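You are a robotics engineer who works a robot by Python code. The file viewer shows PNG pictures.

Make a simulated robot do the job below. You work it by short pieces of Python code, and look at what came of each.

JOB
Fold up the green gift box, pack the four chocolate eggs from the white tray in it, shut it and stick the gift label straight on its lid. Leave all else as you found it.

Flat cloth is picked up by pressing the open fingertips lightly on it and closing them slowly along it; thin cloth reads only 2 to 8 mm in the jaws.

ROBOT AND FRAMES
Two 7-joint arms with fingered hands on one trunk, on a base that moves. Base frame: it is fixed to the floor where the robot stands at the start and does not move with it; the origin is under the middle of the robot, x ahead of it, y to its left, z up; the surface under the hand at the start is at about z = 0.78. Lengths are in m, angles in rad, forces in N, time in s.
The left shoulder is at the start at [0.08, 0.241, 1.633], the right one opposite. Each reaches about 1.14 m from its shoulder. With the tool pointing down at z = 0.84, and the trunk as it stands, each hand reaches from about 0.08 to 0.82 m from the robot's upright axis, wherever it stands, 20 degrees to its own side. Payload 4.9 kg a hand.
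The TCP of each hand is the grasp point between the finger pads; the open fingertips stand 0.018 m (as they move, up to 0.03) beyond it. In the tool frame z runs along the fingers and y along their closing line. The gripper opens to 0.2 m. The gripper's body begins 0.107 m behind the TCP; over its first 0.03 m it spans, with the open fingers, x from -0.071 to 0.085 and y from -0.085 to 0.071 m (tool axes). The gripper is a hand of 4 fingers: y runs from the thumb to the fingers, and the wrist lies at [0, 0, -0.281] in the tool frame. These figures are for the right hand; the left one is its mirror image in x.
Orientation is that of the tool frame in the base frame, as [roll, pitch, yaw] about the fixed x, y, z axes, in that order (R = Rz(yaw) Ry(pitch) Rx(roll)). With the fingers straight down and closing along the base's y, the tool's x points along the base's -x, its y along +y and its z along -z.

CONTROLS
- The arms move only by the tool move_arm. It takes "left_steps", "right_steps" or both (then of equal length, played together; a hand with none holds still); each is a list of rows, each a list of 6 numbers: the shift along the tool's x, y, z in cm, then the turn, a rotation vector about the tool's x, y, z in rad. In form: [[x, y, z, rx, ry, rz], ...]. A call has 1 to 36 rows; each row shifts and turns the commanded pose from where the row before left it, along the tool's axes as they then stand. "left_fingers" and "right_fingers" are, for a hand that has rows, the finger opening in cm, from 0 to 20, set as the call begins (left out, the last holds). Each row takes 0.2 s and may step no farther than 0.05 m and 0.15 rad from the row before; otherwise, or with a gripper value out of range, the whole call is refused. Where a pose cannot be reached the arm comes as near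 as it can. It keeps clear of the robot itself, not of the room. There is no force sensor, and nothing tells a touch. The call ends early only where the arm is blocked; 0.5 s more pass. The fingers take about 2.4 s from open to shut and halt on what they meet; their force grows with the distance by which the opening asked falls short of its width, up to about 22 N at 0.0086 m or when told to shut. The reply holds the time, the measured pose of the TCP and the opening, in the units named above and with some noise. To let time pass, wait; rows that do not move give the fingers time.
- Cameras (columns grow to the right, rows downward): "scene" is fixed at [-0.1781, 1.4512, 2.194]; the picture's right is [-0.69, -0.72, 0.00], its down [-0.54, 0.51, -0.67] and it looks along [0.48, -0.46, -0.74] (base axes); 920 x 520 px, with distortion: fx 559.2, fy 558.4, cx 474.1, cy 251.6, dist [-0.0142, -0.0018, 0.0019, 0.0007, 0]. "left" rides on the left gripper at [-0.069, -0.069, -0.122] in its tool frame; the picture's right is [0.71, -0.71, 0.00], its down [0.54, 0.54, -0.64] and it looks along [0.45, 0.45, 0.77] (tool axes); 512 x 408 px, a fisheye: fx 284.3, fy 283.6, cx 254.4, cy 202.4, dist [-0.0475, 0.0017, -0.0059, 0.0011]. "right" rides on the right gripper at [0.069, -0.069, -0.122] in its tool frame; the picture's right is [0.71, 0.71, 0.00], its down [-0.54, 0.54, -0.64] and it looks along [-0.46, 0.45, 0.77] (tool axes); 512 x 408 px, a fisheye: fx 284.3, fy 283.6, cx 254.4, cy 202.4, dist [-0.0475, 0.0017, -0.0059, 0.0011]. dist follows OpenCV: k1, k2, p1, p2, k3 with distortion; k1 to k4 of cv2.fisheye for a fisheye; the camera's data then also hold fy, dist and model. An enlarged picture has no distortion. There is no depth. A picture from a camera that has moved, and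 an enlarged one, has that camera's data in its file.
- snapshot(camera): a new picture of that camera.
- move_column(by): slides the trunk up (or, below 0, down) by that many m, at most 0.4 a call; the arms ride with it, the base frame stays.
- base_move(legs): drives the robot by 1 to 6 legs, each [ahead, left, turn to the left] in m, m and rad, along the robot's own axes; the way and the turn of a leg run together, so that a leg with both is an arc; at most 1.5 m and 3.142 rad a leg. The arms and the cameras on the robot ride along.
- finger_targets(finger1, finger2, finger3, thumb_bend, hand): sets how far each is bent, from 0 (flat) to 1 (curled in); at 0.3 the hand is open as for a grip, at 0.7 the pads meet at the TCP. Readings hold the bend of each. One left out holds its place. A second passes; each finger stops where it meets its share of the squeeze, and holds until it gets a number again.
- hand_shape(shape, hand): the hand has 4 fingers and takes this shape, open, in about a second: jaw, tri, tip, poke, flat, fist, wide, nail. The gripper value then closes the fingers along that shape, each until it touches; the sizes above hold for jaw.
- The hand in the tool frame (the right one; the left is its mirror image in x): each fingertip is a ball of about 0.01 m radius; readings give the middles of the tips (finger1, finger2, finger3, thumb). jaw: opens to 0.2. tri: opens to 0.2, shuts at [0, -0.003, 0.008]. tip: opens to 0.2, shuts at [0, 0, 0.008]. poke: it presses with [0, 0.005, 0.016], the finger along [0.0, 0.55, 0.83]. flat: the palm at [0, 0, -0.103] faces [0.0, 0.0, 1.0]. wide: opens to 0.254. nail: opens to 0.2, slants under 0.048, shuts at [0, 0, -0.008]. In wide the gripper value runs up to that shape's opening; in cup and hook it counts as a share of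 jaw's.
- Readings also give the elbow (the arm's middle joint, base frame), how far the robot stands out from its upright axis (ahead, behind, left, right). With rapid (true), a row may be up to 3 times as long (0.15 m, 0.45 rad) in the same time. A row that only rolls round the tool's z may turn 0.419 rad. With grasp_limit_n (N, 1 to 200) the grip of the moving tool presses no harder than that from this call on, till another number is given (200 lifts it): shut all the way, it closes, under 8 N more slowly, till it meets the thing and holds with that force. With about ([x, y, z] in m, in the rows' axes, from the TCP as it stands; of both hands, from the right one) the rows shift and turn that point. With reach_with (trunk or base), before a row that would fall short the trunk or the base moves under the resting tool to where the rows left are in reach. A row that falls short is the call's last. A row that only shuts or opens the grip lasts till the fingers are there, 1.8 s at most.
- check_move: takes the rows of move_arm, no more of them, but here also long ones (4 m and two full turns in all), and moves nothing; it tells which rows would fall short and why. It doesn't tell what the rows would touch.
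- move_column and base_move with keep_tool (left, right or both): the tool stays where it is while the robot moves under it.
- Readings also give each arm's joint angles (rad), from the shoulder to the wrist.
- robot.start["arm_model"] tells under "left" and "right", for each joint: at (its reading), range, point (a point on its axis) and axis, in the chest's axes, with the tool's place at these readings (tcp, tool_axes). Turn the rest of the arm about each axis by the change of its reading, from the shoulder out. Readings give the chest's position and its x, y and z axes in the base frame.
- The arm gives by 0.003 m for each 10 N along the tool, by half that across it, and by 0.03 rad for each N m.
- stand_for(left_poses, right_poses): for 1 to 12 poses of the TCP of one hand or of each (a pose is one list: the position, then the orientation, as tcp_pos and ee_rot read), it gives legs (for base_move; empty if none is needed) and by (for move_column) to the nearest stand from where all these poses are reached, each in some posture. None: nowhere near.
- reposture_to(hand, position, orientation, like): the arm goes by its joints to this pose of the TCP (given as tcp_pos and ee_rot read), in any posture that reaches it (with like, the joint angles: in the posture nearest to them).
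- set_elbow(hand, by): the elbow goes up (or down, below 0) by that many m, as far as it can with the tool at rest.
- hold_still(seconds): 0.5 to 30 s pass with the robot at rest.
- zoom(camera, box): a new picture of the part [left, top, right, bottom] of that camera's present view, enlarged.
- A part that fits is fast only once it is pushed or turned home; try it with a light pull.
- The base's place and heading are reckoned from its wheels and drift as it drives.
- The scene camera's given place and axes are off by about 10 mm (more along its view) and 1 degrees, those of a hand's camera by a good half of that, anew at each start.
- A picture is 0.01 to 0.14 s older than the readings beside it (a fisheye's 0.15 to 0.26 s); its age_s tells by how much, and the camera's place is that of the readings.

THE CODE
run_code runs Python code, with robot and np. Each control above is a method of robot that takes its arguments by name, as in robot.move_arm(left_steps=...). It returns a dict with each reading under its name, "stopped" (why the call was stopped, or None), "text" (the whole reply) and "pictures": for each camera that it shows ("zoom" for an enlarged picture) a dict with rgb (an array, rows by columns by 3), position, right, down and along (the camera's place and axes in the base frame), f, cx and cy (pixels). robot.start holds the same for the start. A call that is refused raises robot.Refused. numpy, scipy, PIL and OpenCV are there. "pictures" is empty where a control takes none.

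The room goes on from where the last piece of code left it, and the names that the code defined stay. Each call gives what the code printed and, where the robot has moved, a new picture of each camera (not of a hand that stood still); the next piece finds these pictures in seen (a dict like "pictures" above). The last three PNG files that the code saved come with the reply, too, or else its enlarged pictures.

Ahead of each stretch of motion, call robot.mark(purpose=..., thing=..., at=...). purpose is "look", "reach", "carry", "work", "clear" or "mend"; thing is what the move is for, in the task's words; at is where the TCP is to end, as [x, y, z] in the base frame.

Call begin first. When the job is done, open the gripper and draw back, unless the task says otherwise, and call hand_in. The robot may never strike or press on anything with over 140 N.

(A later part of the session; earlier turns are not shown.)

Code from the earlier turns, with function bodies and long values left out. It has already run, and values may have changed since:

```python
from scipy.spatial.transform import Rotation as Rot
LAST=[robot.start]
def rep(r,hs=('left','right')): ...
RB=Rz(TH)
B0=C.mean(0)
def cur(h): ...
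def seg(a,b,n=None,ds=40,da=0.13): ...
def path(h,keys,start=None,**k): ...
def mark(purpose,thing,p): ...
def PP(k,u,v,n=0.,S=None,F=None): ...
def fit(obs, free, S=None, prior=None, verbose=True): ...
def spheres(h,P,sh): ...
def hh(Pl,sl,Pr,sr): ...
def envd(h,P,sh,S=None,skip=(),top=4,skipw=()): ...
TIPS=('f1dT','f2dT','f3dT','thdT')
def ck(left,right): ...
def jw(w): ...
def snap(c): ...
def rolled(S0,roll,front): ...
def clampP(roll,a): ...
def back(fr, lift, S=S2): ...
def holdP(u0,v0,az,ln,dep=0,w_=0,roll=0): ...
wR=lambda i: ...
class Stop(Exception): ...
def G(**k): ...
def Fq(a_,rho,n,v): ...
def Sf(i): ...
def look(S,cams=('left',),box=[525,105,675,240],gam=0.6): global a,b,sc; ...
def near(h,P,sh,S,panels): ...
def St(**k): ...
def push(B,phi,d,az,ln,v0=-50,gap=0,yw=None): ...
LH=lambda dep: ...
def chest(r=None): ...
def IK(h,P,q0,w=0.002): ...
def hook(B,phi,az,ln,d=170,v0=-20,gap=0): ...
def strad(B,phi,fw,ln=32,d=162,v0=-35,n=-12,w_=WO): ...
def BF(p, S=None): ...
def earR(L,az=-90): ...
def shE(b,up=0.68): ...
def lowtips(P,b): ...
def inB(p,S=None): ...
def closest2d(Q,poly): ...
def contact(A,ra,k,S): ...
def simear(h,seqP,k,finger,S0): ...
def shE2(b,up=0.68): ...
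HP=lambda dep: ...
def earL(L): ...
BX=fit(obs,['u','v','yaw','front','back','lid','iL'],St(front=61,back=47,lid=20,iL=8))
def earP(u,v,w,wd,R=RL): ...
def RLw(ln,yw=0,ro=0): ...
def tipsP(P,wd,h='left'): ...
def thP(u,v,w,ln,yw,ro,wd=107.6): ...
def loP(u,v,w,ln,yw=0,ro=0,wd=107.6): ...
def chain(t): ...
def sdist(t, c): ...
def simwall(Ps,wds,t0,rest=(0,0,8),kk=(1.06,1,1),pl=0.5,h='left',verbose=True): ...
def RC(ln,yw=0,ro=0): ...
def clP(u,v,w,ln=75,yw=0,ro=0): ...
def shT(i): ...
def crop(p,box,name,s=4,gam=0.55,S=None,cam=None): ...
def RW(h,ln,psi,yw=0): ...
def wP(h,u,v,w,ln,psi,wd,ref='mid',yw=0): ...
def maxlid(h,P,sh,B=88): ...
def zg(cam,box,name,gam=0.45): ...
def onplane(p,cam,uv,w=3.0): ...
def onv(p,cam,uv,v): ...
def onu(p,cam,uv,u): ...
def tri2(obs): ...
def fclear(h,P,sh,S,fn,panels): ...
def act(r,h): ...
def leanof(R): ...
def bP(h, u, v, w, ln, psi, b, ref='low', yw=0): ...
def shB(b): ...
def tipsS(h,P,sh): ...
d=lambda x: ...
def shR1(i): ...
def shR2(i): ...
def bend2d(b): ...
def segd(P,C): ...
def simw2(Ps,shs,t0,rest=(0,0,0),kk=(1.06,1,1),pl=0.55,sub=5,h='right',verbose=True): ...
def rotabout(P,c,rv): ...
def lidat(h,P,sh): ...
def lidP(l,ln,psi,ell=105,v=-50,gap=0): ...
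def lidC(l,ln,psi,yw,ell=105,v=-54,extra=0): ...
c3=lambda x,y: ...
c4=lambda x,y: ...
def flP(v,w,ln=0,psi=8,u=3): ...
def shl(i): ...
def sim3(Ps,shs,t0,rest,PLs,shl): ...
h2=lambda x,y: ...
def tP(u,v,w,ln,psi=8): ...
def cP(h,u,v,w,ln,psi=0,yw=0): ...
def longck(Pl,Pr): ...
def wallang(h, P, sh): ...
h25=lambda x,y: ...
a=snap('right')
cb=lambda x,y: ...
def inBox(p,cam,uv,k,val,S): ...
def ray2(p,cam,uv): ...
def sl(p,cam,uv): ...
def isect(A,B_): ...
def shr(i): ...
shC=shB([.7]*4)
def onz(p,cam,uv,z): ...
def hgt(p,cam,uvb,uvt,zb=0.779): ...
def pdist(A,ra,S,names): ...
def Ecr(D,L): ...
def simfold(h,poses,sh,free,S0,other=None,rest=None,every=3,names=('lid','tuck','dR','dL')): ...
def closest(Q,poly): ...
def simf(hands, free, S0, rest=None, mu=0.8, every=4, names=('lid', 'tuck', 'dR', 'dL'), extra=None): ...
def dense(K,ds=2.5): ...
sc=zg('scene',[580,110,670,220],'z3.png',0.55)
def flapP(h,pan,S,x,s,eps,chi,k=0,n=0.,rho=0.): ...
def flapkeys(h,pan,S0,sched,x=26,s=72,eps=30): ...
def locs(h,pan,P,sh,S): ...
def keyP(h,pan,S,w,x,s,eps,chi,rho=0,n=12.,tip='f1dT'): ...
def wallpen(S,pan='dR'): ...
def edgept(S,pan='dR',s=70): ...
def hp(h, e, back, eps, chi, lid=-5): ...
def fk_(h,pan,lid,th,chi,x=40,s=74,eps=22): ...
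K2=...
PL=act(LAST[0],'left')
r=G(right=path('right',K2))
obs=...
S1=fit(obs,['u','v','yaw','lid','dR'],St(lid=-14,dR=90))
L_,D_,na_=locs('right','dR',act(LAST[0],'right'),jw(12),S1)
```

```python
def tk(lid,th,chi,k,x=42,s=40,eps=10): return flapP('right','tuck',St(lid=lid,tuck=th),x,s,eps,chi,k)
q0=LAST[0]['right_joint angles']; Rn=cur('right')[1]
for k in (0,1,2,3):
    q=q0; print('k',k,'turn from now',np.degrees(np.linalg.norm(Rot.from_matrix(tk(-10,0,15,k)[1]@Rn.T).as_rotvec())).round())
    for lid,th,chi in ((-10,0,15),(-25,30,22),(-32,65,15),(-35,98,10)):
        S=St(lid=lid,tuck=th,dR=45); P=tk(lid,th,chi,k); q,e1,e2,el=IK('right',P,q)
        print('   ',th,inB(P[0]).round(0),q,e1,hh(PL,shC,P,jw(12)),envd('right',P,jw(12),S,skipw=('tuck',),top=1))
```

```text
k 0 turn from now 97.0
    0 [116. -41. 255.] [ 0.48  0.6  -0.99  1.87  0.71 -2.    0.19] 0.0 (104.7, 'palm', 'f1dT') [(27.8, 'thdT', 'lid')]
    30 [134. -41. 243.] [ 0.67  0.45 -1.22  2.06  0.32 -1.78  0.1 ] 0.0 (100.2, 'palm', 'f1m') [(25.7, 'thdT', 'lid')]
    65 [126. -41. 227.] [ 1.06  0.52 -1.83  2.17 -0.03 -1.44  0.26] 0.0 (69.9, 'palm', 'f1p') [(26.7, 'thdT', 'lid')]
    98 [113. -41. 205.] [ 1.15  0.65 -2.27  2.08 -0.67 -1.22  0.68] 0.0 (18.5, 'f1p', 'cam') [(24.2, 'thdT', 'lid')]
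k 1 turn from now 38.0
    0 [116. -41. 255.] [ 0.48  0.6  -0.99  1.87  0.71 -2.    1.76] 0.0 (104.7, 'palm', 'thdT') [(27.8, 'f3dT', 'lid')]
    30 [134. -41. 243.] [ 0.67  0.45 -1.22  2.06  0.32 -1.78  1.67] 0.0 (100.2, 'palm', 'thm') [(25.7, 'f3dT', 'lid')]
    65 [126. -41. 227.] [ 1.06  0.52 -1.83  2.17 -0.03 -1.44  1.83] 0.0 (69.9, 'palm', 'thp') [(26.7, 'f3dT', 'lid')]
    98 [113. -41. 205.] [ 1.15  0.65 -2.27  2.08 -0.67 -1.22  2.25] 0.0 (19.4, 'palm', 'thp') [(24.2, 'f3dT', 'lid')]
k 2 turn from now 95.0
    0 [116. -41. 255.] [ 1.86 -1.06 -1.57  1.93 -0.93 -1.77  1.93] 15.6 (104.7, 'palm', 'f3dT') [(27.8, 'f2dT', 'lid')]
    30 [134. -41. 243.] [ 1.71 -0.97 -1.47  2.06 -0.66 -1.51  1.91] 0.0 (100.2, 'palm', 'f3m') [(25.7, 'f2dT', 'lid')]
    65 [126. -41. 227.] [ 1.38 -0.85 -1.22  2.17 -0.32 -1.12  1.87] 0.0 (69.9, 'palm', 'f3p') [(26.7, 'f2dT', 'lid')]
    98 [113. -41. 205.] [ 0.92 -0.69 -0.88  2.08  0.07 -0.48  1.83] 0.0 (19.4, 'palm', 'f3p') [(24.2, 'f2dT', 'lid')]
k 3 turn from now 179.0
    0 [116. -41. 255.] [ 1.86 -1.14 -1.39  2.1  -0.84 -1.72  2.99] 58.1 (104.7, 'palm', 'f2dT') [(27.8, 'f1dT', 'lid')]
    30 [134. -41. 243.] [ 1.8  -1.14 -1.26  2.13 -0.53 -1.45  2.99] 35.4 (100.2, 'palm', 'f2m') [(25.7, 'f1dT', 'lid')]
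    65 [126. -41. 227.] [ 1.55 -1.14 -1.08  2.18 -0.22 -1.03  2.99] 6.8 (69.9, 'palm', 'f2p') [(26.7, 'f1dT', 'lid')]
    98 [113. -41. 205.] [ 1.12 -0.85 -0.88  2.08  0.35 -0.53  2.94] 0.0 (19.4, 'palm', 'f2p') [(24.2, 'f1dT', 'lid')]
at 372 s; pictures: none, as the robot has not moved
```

```python
Pn=cur('right')
Pr1=(Pn[0]-Pn[1][:,2]*50+d((0,-12,0)),Pn[1])
Ph=tk(-10,0,24,1,x=108,s=42,eps=14)
Rm=seg(Pr1,Ph,2)[0][1]; Pm=(BF((45,-85,275)),Rm)
pa=path('right',[Pn+(1,),Pr1+(3,),Pm+(3,),Ph+(3,)])
for P in pa[3:]: print(inB(P[0]).round(0),[envd('right',P,jw(45),St(lid=l,dR=t),top=1)[0] for l,t in ((-20,60),(-4,45))],hh(PL,shC,P,jw(45))[0])
print(ck(None,pa))
mark('reach',"lid's tuck",Ph[0])
r=G(right=pa,rf=4.5)
look(St(lid=-10,dR=45),('right',),box=[555,100,665,220])
```

```text
[  28. -105.  207.] [(9.5, 'f2dT', 'dR'), (11.7, 'f2dT', 'dR')] 40.6
[ 33. -98. 230.] [(28.0, 'f2dT', 'dR'), (25.5, 'f1d', 'tuck')] 57.1
[ 39. -92. 252.] [(45.9, 'f3dT', 'dR'), (21.9, 'f1d', 'tuck')] 75.5
[ 45. -85. 275.] [(63.6, 'f3dT', 'dR'), (18.8, 'f1d', 'tuck')] 95.7
[ 74. -71. 290.] [(51.7, 'f2dT', 'tuck'), (3.1, 'f1dT', 'tuck')] 114.9
[103. -58. 304.] [(33.8, 'f2dT', 'tuck'), (10.8, 'f3dT', 'tuck')] 136.7
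[132. -44. 319.] [(32.9, 'f2dT', 'tuck'), (11.7, 'f3dT', 'tuck')] 159.5
every row is in reach
t 376.5 stopped None base [0.1674, -0.1553, 0.238] chest z 1.4725
  right tcpB [ 74.6 -67.8 315.4] err [-1.7 -2.6 -3.3] [-3.  4. -5.] w 0.0445 wide [0.61, 0.61, 0.61, 0.61]
    tipsB [[102.9, -48.8, 317.0], [94.7, -91.9, 304.8], [50.4, -82.6, 298.5], [58.3, -39.0, 310.0]] q [0.525, 0.627, -1.004, 2.032, 0.702, -1.977, 1.85]
at 376 s; pictures: scene, right, sc.png, o1.png, o2.png
```

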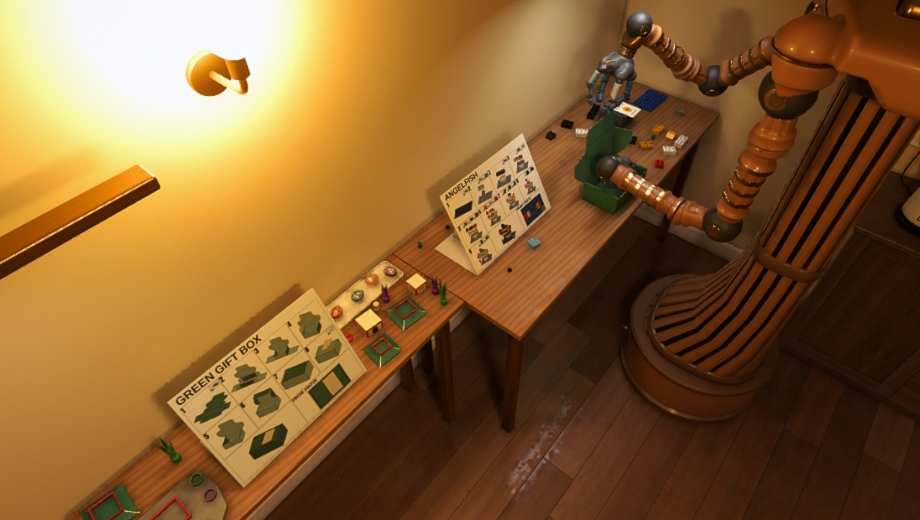

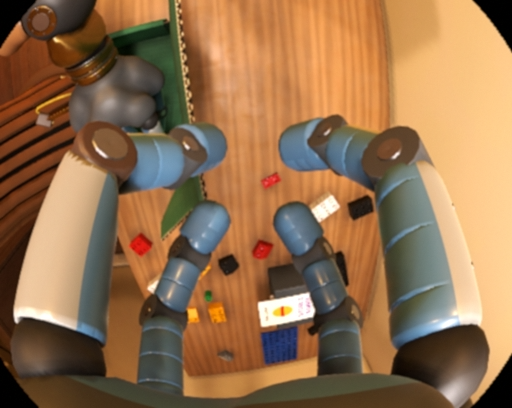

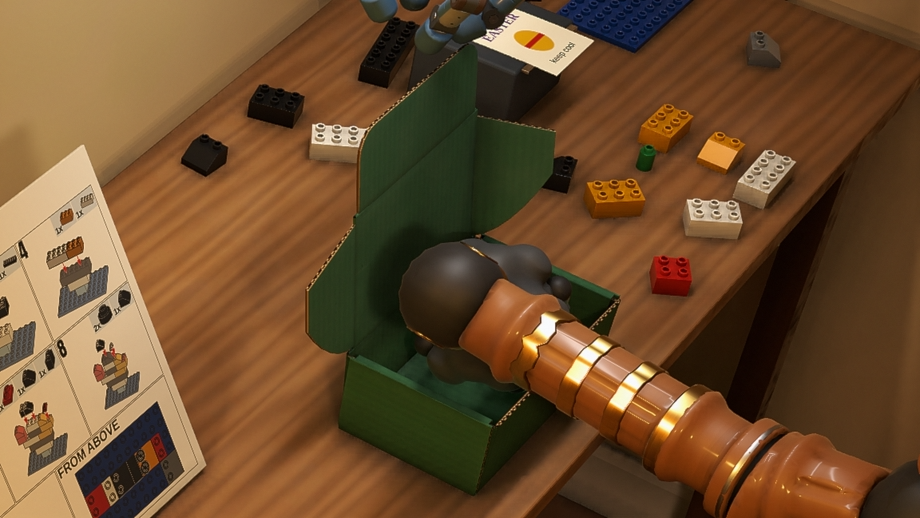

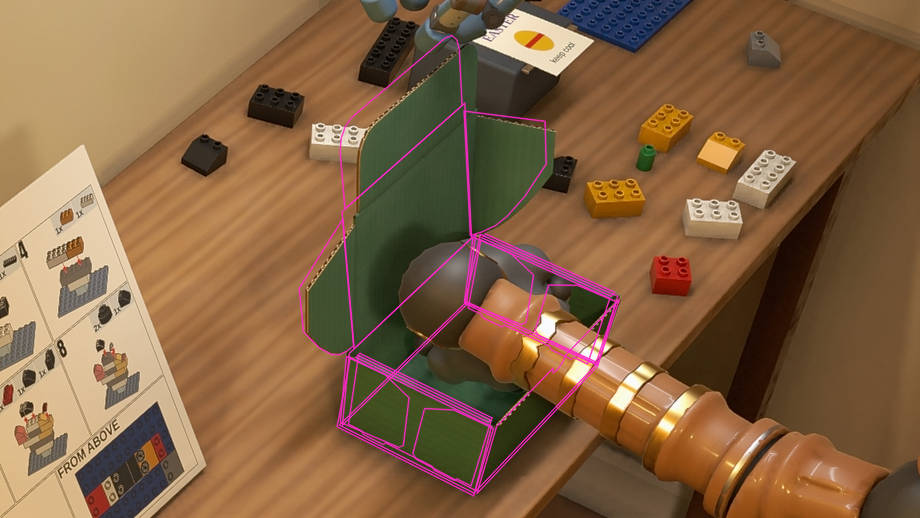

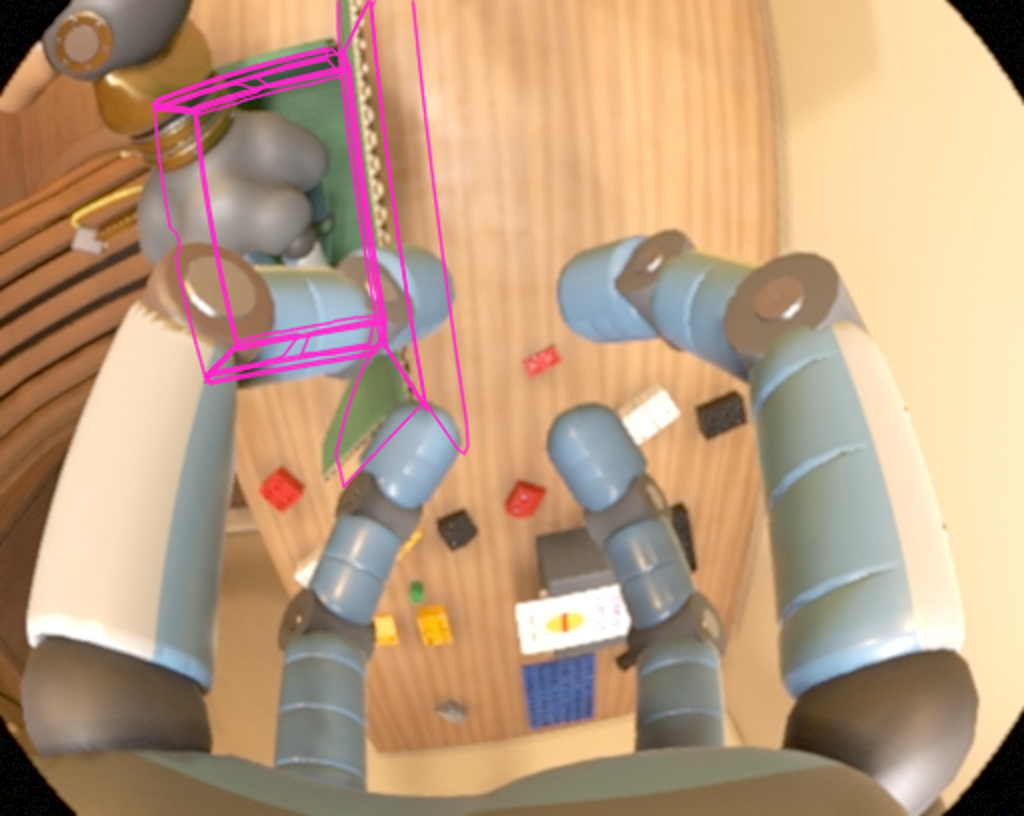

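```python
obs=[('scene',sc,(338,427),'oL',(67.5,108,-1.5)),('scene',sc,(475,495),'oL',(-67.5,108,-1.5)),('scene',sc,(493,426),'front',(-143.5,105,0)),('scene',sc,(618,298),'front',(-143.5,-105,0)),
('scene',sc,(308,288),'dL',(243,166.5,1.5)),('scene',sc,(309,333),'dL',(202,166.5,1.5)),('scene',sc,(358,216),'lid',(276,97.5,1.5)),('scene',sc,(476,111),'lid',(276,-97.5,1.5)),('scene',sc,(555,131),'dR',(243,-166.5,1.5)),
('right',a,(162,238),'dR',(243,-166.5,0)),('right',a,(168,19),'oL',(67.5,186.5,0))]
S1=fit(obs,['u','v','yaw','lid','dR'],St(lid=-4,dR=48))
BX.update({k:S1[k] for k in ('u','v','yaw','lid','dR')})
print(onplane(a,'right',(189,100),w=282), inB(PP('tuck',348,0,0)))
LAB1=zg('right',[245,255,335,345],'z1.png',1.0)
LAB0=zg('scene',[600,90,660,130],'z2.png',0.9)
```

```text
{'u': -50.4, 'v': -8.1, 'yaw': -4.9, 'lid': -3.9, 'dR': 48.3} res [2.2 2.2 0.5 2.2 3.6 1.3 2.2 3.6 0.6 2.6 5. ]
[105.4310277    4.91027164 282.        ] [ 1.02687016e+02 -2.32861671e-16  2.80535502e+02]
at 376 s; pictures: z1.png, z2.png
```

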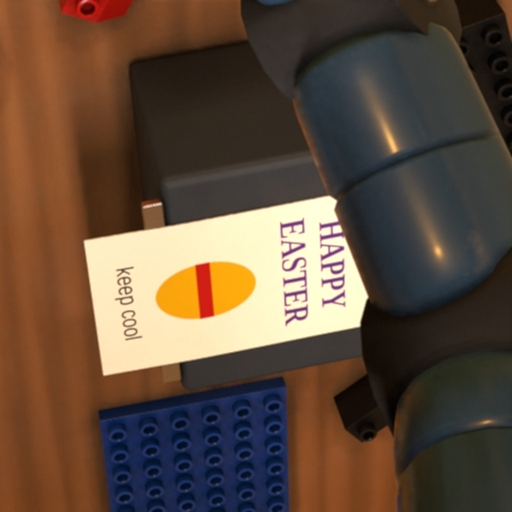

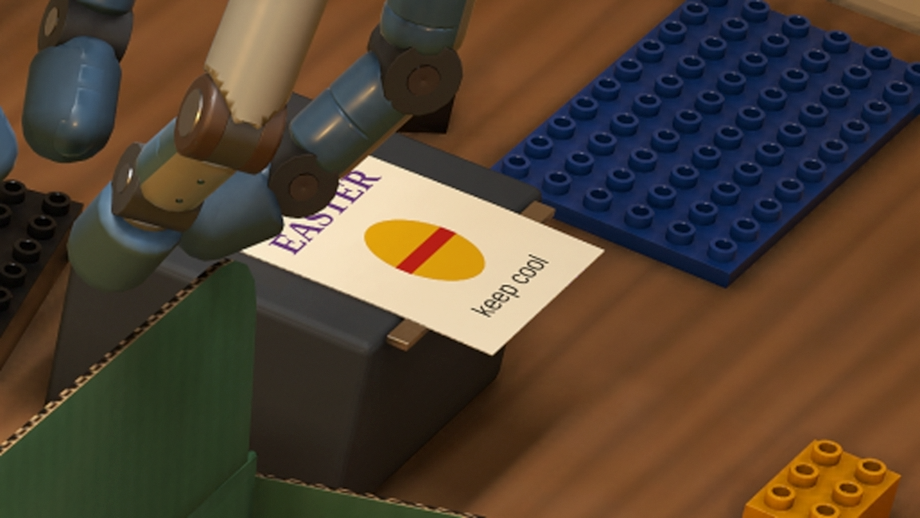

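```python
BX.update(u=-49.5,lid=-4.3)
for nm,o in (('near-left',[(LAB1,'right',(84,240)),(LAB0,'scene',(493,355))]),('near-right',[(LAB1,'right',(103,375)),(LAB0,'scene',(604,250))])):
    X,e=tri2(o); print(nm,BF(X).round(1),(B0+RB@(BF(X)/1000)).round(4),e)
Pa=tk(-4.3,0,18,1,x=96,s=42,eps=14); Pg=tk(-4.3,0,14,1,x=42,s=42,eps=14)
pa=path('right',[Pa+(2,),Pg+(3,)])
print([envd('right',P,jw(45),top=1) for P in pa],ck(None,pa))
r=G(right=pa,quiet=True)
r=G(right=[Pg],rf=0)
look(BX,('right',),box=[555,85,675,220])
```

```text
near-left [  54.9 -401.4   68.9] [ 0.8476 -0.3828  0.8479] [1.5, 1.5]
near-right [  49.1 -478.6   68.4] [ 0.8594 -0.4593  0.8474] [1.1, 1.1]
[[(8.8, 'f3dT', 'tuck')], [(12.9, 'f3dT', 'tuck')], [(10.1, 'f3dT', 'tuck')], [(10.2, 'thdT', 'tuck')], [(10.3, 'f1dT', 'tuck')]] every row is in reach
t 380.2 stopped None base [0.1674, -0.1553, 0.238] chest z 1.4739
  right tcpB [ 44.1 -60.8 255.6] err [-1.2 -0.5 -2.8] [ 2. -2.  0.] w 0.008 wide [0.7, 0.7, 0.7, 0.68]
    tipsB [[54.7, -53.6, 251.6], [52.4, -67.2, 246.7], [35.1, -64.1, 246.5], [38.1, -50.9, 250.1]] q [0.71, 0.698, -1.318, 2.012, 0.826, -1.803, 1.916]
at 380 s; pictures: scene, right, sc.png, o1.png, o2.png
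```

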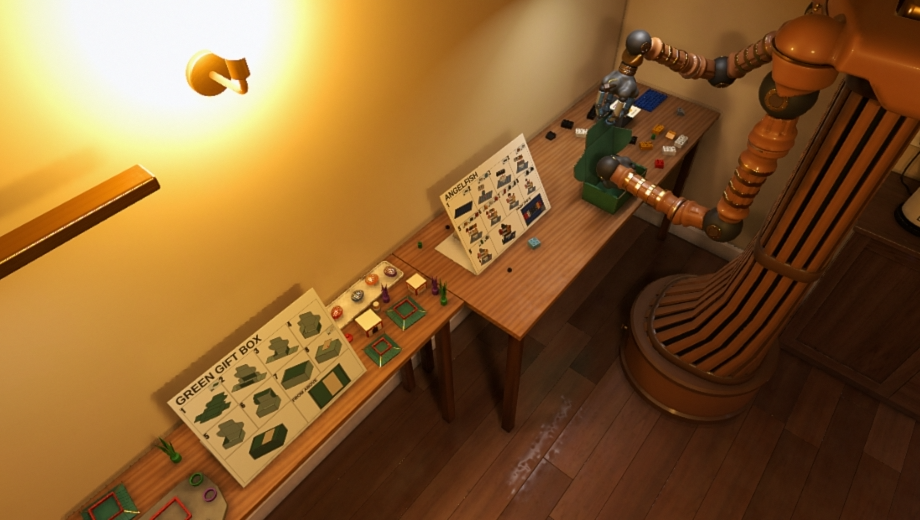

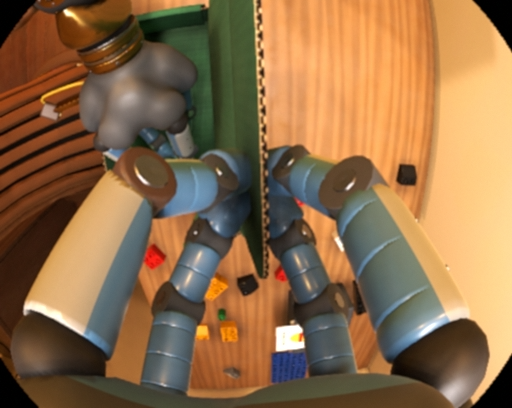

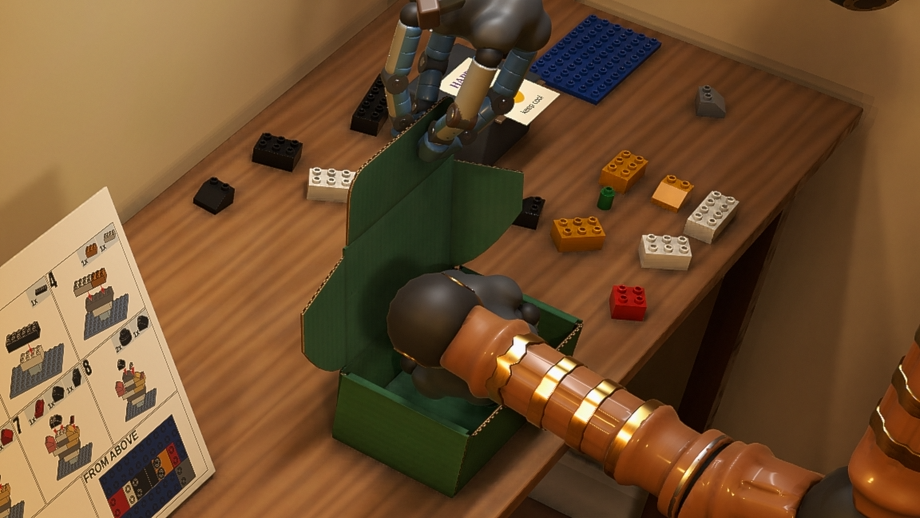

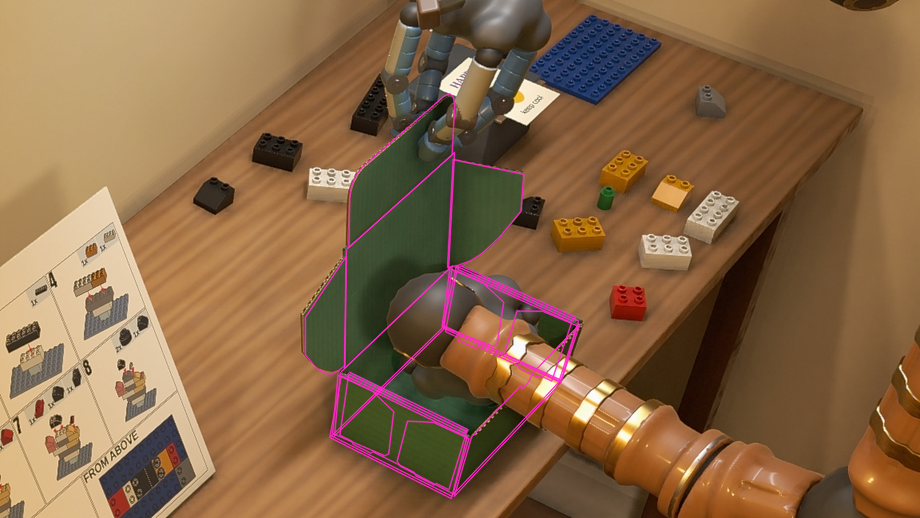

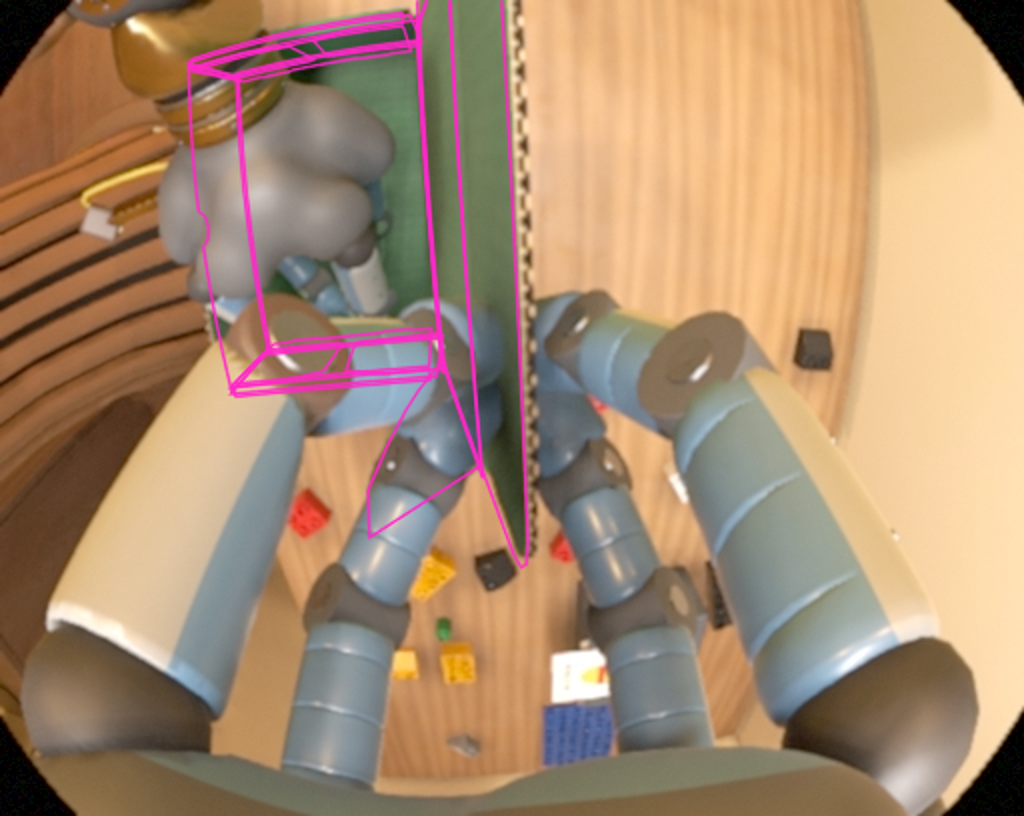

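```python
T=lambda lid,th,chi: tk(lid,th,chi,1,x=42,s=42,eps=14)
K1=[T(-13,11,24)+(2,),T(-24,32,24)+(2,),T(-33,58,20)+(3,)]
K2=[T(-39,79,17)+(2,),T(-43,97,15)+(2,)]
PL=act(LAST[0],'left'); print(ck(None,path('right',K1+K2)),[hh(PL,shC,k[:2],jw(12)) for k in K1+K2],[envd('right',k[:2],jw(12),St(lid=-43,tuck=97),skipw=('tuck',),top=1) for k in K2[-1:]])
mark('work',"fold the lid's tuck",K2[-1][0])
r=G(right=path('right',K1)); rep(r,('left',))
look(St(lid=-33,tuck=58),('right',),box=[555,85,675,220])
```

```text
every row is in reach [(102.4, 'palm', 'thd'), (98.3, 'palm', 'thm'), (80.6, 'palm', 'thp'), (53.1, 'palm', 'thp'), (27.8, 'palm', 'thp')] [[(22.8, 'f3dT', 'lid')]]
t 382.1 stopped None base [0.1674, -0.1553, 0.238] chest z 1.4742
  right tcpB [ 78.  -64.8 227.1] err [-1.6 -1.5 -1.6] [-0. 11. -2.] w 0.0085 wide [0.7, 0.69, 0.7, 0.68]
    tipsB [[90.9, -57.0, 228.9], [90.0, -72.2, 224.9], [73.8, -67.9, 214.2], [75.4, -54.9, 220.0]] q [1.045, 0.59, -1.803, 2.173, 0.12, -1.401, 1.883]
t 382.1 stopped None base [0.1674, -0.1553, 0.238] chest z 1.4742
  left tcpB [-51.3 -86.3  25. ] err [ 4.5 -0.2  1.3] [-6. -8.  1.] w 0.0002 wide [0.7, 0.68, 0.69, 0.7]
    tipsB [[-54.6, -97.3, 23.9], [-41.3, -99.3, 23.9], [-44.4, -89.5, 13.7], [-57.6, -88.7, 15.2]] q [-0.248, -0.063, 0.024, 1.644, 0.845, -1.388, -0.646]
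at 382 s; pictures: scene, right, sc.png, o1.png, o2.png
```

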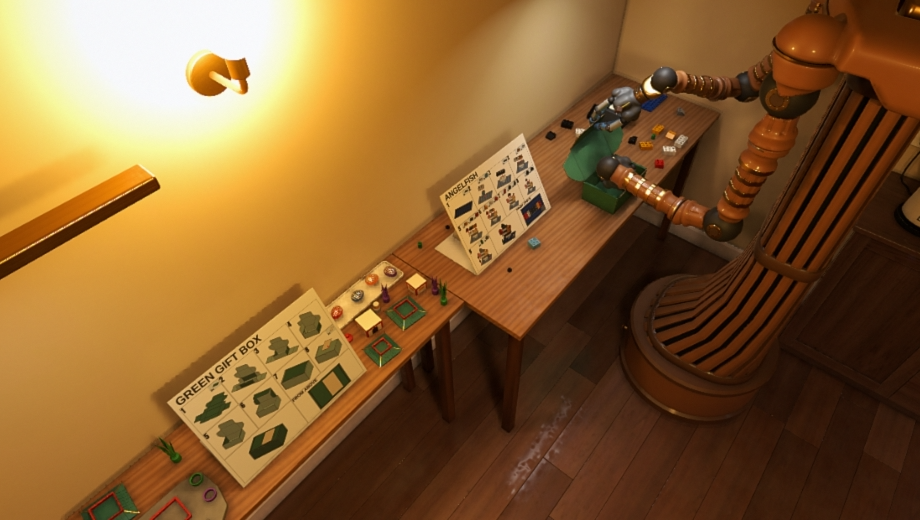

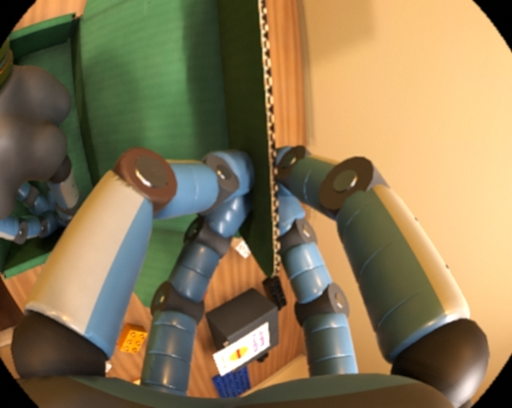

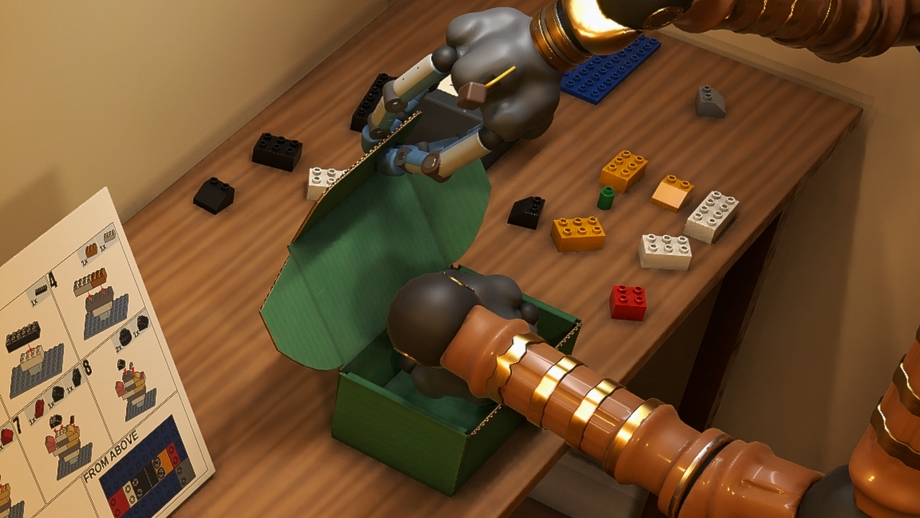

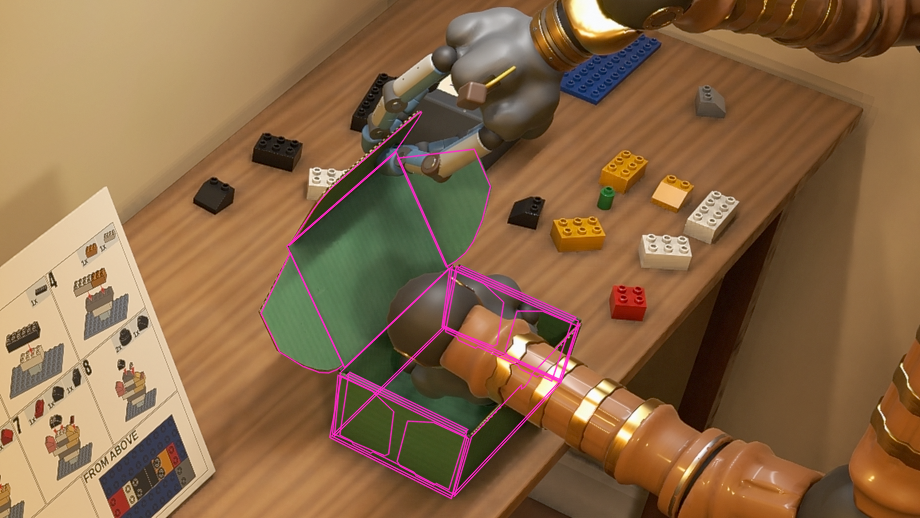

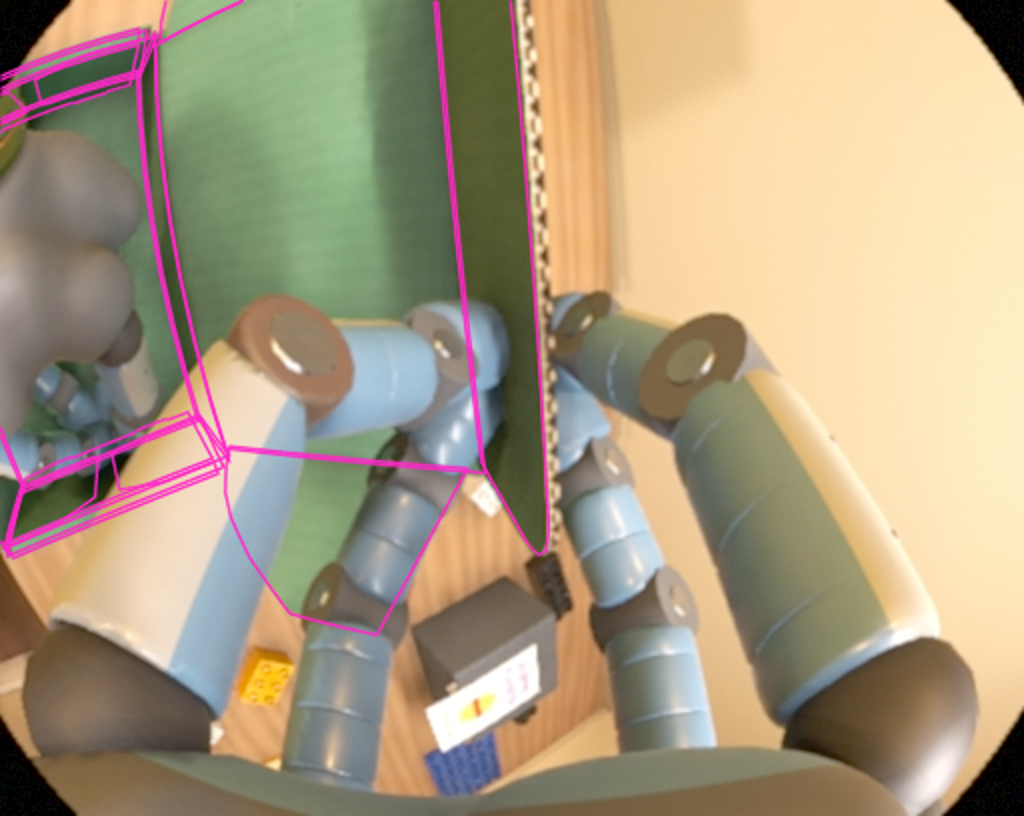

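```python
r=G(right=path('right',K2)); rep(r,('left',))
look(St(lid=-43,tuck=97),('right',),box=[555,85,675,220])
```

```text
t 383.3 stopped None base [0.1674, -0.1552, 0.238] chest z 1.4728
  right tcpB [ 75.3 -64.2 199. ] err [-1.9 -1.1  0.4] [-2.  0. -3.] w 0.0078 wide [0.7, 0.7, 0.7, 0.68]
    tipsB [[84.4, -56.4, 204.9], [87.4, -70.8, 202.6], [78.4, -68.8, 186.3], [76.0, -54.8, 190.9]] q [1.278, 0.593, -2.241, 2.087, -0.538, -1.056, 2.126]
t 383.3 stopped None base [0.1674, -0.1552, 0.238] chest z 1.4728
  left tcpB [-51.4 -86.3  25. ] err [ 4.4 -0.2  1.3] [-6. -8.  1.] w 0.0002 wide [0.7, 0.68, 0.69, 0.7]
    tipsB [[-54.7, -97.3, 23.9], [-41.4, -99.3, 23.9], [-44.5, -89.4, 13.7], [-57.6, -88.7, 15.2]] q [-0.248, -0.063, 0.024, 1.646, 0.845, -1.389, -0.644]
at 383 s; pictures: scene, right, sc.png, o1.png, o2.png
```

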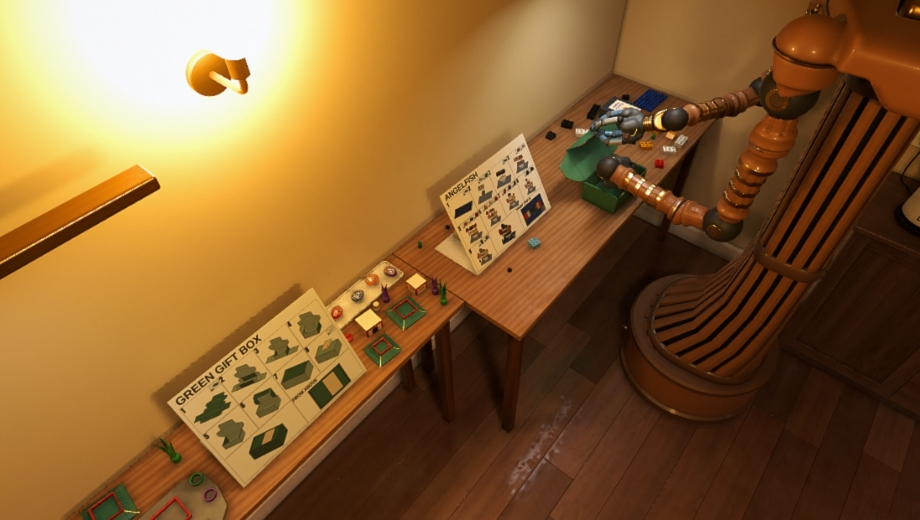

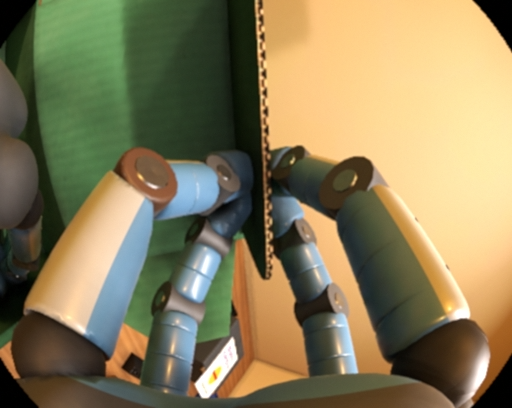

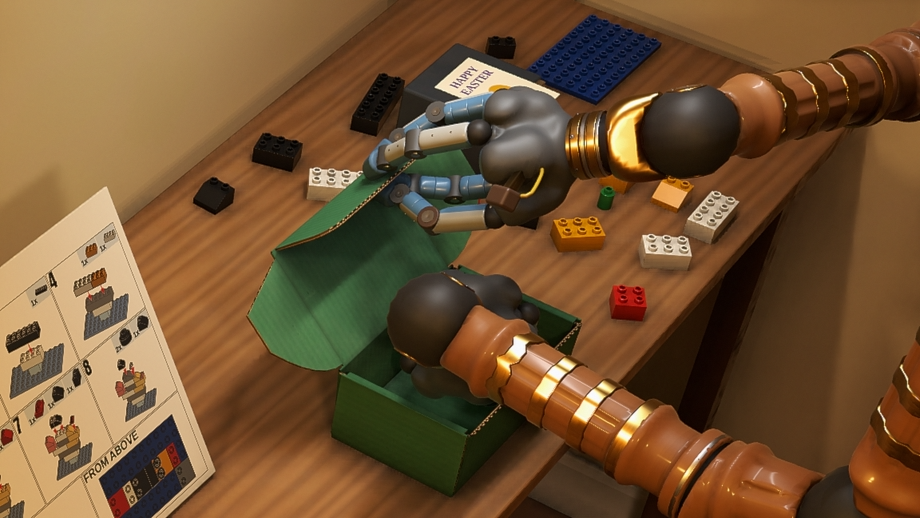

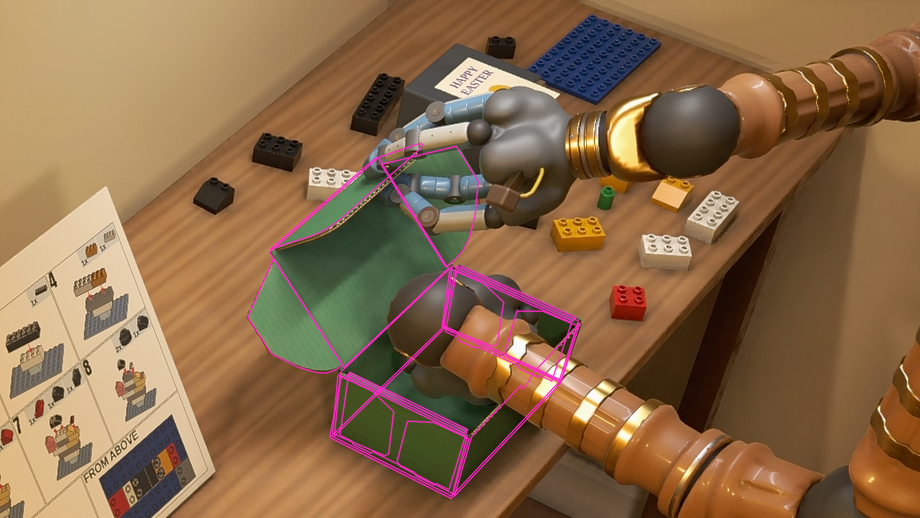

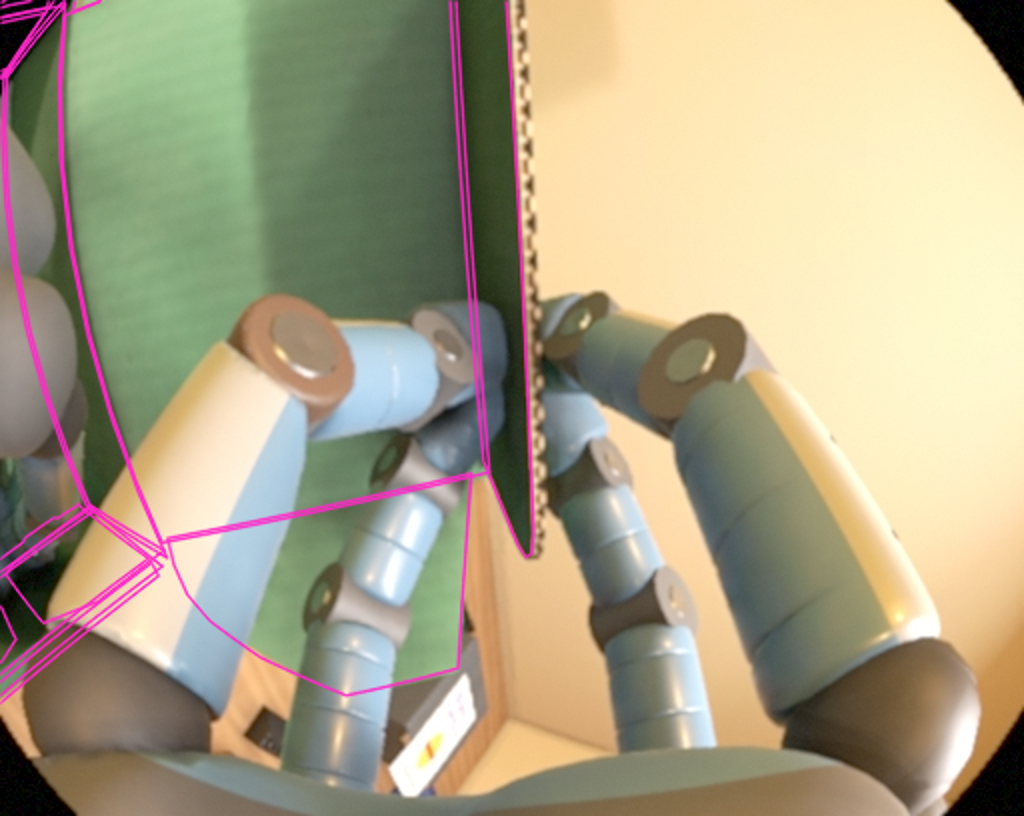

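```python
SH=St(lid=-20,tuck=54)
Rp=path('right',[T(-33,76,13)+(2,),T(-20,54,12)+(2,)])
Pa=flapP('left','dL',SH,98,74,22,10)
c0=cur('left')
Lp=[c0]*3+path('left',[cP('left',0,-74,38,47,1)+(1,),cP('left',0,-15,98,48,3)+(3,),cP('left',12,90,135,57,3)+(3,),cP('left',50,185,150,64,5)+(3,),Pa+(2,)])
for i,P in enumerate(Lp): print(inB(P[0]).round(0),envd('left',P,shC,SH,top=2),hh(P,shC,Rp[min(i,3)],jw(12))[0])
print(envd('left',Pa,jw(45),SH,top=3))
def fL(lid,th,chi,eps=22): return flapP('left','dL',St(lid=lid,dL=th),40,74,eps,chi)
KL=[fL(-20,0,10),fL(-20,6,24),fL(-20,25,24),fL(-20,50,20,24),fL(-20,75,12,28),fL(-20,98,6,32)]
for P,th in zip(KL,(0,6,25,50,75,98)): print(th,envd('left',P,jw(12),{**SH,'dL':th},skipw=('dL',),top=2),hh(P,jw(12),Rp[-1],jw(12)))
print(ck(Lp+path('left',[k+(2,) for k in KL],start=Pa),Rp))
```

```text
[  0. -78.  24.] [(-1.9, 'palm', 'front'), (-1.6, 'thd', 'base')] 43.1
[  0. -78.  24.] [(-1.9, 'palm', 'front'), (-1.6, 'thd', 'base')] 57.9
[  0. -78.  24.] [(-1.9, 'palm', 'front'), (-1.6, 'thd', 'base')] 69.7
[ -0. -68.  43.] [(10.5, 'f2d', 'iR'), (13.6, 'thp', 'front')] 55.4
[ -0. -48.  63.] [(17.0, 'thp', 'front'), (18.7, 'palm', 'sL')] 48.6
[ -0. -29.  83.] [(20.8, 'thp', 'front'), (26.3, 'f3p', 'lid')] 46.4
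[ -0.  -9. 103.] [(30.6, 'thp', 'front'), (34.5, 'f3p', 'lid')] 49.9
[  4.  26. 115.] [(26.0, 'thp', 'sL'), (26.8, 'thp', 'iL')] 70.6
[  8.  61. 127.] [(25.0, 'thm', 'sL'), (26.0, 'thm', 'iL')] 91.6
[ 12.  97. 139.] [(33.2, 'thd', 'sL'), (34.3, 'f3p', 'dL')] 115.7
[ 24. 129. 144.] [(29.2, 'f3m', 'dL'), (44.3, 'thdT', 'sL')] 139.3
[ 37. 160. 149.] [(25.9, 'f3m', 'dL'), (64.3, 'thdT', 'sL')] 166.6
[ 50. 192. 153.] [(33.4, 'f3d', 'dL'), (85.4, 'f2dT', 'lid')] 194.1
[ 77. 197. 152.] [(17.7, 'f2dT', 'dL'), (73.7, 'f3p', 'CARD')] 198.7
[104. 203. 150.] [(15.4, 'f1dT', 'dL'), (50.1, 'palm', 'CARD')] 204.8
[(16.6, 'f1dT', 'dL'), (36.7, 'f3p', 'CARD'), (77.9, 'f1dT', 'lid')]
0 [(24.9, 'f1dT', 'lid'), (47.9, 'f1d', 'tuck')] (146.5, 'f1m', 'thm')
6 [(22.1, 'f1dT', 'lid'), (45.8, 'f1d', 'tuck')] (135.5, 'f1m', 'thm')
25 [(21.7, 'f1dT', 'lid'), (42.6, 'f1m', 'tuck')] (118.2, 'f1p', 'thp')
50 [(21.8, 'f1dT', 'lid'), (36.2, 'f1p', 'tuck')] (86.8, 'palm', 'cam')
75 [(22.5, 'f1dT', 'lid'), (28.1, 'f1p', 'tuck')] (28.3, 'cam', 'thp')
98 [(15.1, 'f1p', 'tuck'), (19.2, 'f1dT', 'lid')] (-10.9, 'cam', 'thp')
Traceback (most recent call last):
  File "code353", line 11, in <module>
    print(ck(Lp+path('left',[k+(2,) for k in KL],start=Pa),Rp))
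          ~~^^^^^^^^^^^^^^^^^^^^^^^^^^^^^^^^^^^^^^^^^^^^^^^^^^
  File "code48", line 4, in ck
    kw,_=build(left,right); return robot.check_move(**kw)['text'].split('\nleft fingertips')[0].split('\nright fingertips')[0][:260]
                                   ~~~~~~~~~~~~~~~~^^^^^^
Refused: the rows must be a list of 1 to 36 entries
at 383 s; pictures: none, as the robot has not moved
```

```python
def fL(lid,th,chi,eps=22,k=0): return flapP('left','dL',St(lid=lid,dL=th),40,74,eps,chi,k)
qL=LAST[0]['left_joint angles']
for lid,tu in ((-20,54),(-26,48)):
  PR=T(lid,tu,10); S_=St(lid=lid,tuck=tu)
  for k in (0,1,3):
    out=[]; q=qL
    for th,chi,eps in ((0,10,22),(50,18,20),(78,8,20),(97,-2,20)):
        P=fL(lid,th,chi,eps,k); q,e1,e2,el=IK('left',P,q); A,ra,na=spheres('left',P,jw(12))
        out.append((th,envd('left',P,jw(12),{**S_,'dL':th},skipw=('dL',),top=1)[0],hh(P,jw(12),PR,jw(12)),float(e1),float(q[6])))
    print(lid,tu,k,inB(A[na.index('cam')]).round(0),out, envd('left',flapP('left','dL',S_,98,74,22,10,k),jw(45),S_,skipw=('dL',),top=1))
```

```text
-20 54 0 [-19. -16. 254.] [(0, (24.9, 'f1dT', 'lid'), (147.1, 'f1m', 'thm'), 0.0, -0.52), (50, (22.7, 'f1dT', 'lid'), (91.0, 'f1p', 'thp'), 0.0, 0.27), (78, (24.3, 'f1dT', 'lid'), (41.9, 'cam', 'thp'), 0.0, 0.76), (97, (22.8, 'f1dT', 'lid'), (16.8, 'cam', 'thp'), 0.0, 1.07)] [(36.7, 'f3p', 'CARD')]
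-20 54 1 [-96.  78. 187.] [(0, (24.9, 'f2dT', 'lid'), (147.1, 'f2m', 'thm'), 0.0, -2.08), (50, (22.7, 'f2dT', 'lid'), (91.0, 'f2p', 'thp'), 0.0, -1.33), (78, (24.3, 'f2dT', 'lid'), (54.7, 'palm', 'cam'), 0.0, -0.84), (97, (22.8, 'f2dT', 'lid'), (34.9, 'f2p', 'thp'), 0.0, -0.53)] [(36.7, 'thp', 'CARD')]
-20 54 3 [ 41.  86. 327.] [(0, (24.9, 'thdT', 'lid'), (147.1, 'thm', 'thm'), 0.0, 1.04), (50, (22.7, 'thdT', 'lid'), (91.0, 'thp', 'thp'), 0.0, 1.85), (78, (24.3, 'thdT', 'lid'), (54.7, 'palm', 'cam'), 0.0, 2.35), (97, (22.8, 'thdT', 'lid'), (34.9, 'thp', 'thp'), 0.0, 2.66)] [(36.7, 'f2p', 'CARD')]
-26 48 0 [ -0. -16. 263.] [(0, (24.9, 'f1dT', 'lid'), (148.5, 'f1m', 'thm'), 0.0, -0.45), (50, (22.7, 'f1dT', 'lid'), (93.3, 'f1p', 'thp'), 0.0, 0.35), (78, (24.3, 'f1dT', 'lid'), (53.7, 'cam', 'thp'), 0.0, 0.81), (97, (22.8, 'f1dT', 'lid'), (30.8, 'cam', 'thp'), 0.0, 1.09)] [(29.1, 'f2p', 'CARD')]
-26 48 1 [-84.  78. 204.] [(0, (24.9, 'f2dT', 'lid'), (148.5, 'f2m', 'thm'), 0.0, -2.01), (50, (22.7, 'f2dT', 'lid'), (93.3, 'f2p', 'thp'), 0.0, -1.23), (78, (24.3, 'f2dT', 'lid'), (59.8, 'f2p', 'thp'), 0.0, -0.77), (97, (22.8, 'f2dT', 'lid'), (36.7, 'f2p', 'thp'), 0.0, -0.49)] [(29.1, 'f3p', 'CARD')]
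-26 48 3 [ 67.  86. 329.] [(0, (24.9, 'thdT', 'lid'), (148.5, 'thm', 'thm'), 0.0, 1.12), (50, (22.7, 'thdT', 'lid'), (93.3, 'thp', 'thp'), 0.0, 1.92), (78, (24.3, 'thdT', 'lid'), (59.8, 'thp', 'thp'), 0.0, 2.38), (97, (22.8, 'thdT', 'lid'), (36.7, 'thp', 'thp'), 0.0, 2.66)] [(29.1, 'f1p', 'CARD')]
at 383 s; pictures: none, as the robot has not moved
```

```python
SH=St(lid=-24,tuck=50)
Rp=path('right',[T(-35,74,12)+(2,),T(-24,50,11)+(2,)])
Lp=[c0]*3+path('left',[cP('left',0,-74,38,47,1)+(1,),cP('left',0,-15,98,48,3)+(3,),cP('left',14,95,135,57,3)+(3,),cP('left',45,178,148,63,5)+(3,)])
print(ck(Lp,Rp))
Pa=flapP('left','dL',SH,98,74,22,12)
mark('reach',"lid's left flap",Pa[0])
r=G(left=Lp,right=Rp)
look(SH,('left','right'),box=[555,85,675,220])
```

```text
every row is in reach
t 387.9 stopped None base [0.1674, -0.1552, 0.238] chest z 1.4727
  left tcpB [ 13.5 170.8 148.5] err [ 2.6 -1.7 -3.1] [-1. -2. -2.] w 0.0002 wide [0.7, 0.68, 0.69, 0.7]
    tipsB [[9.1, 160.2, 149.8], [21.8, 157.2, 150.4], [20.5, 164.3, 138.8], [6.6, 167.0, 137.9]] q [0.386, 0.185, -0.005, 1.52, 1.117, -2.011, -0.962]
  right tcpB [ 61.5 -61.3 239.9] err [-1.   0.5 -0.5] [ 2. -2. -7.] w 0.0092 wide [0.7, 0.7, 0.7, 0.67]
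    tipsB [[72.2, -53.4, 239.6], [72.1, -68.6, 236.4], [57.8, -65.8, 228.7], [57.8, -51.5, 233.1]] q [0.983, 0.586, -1.691, 2.199, 0.267, -1.534, 1.831]
at 388 s; pictures: scene, right, left, o1.png, o3.png, o2.png
```

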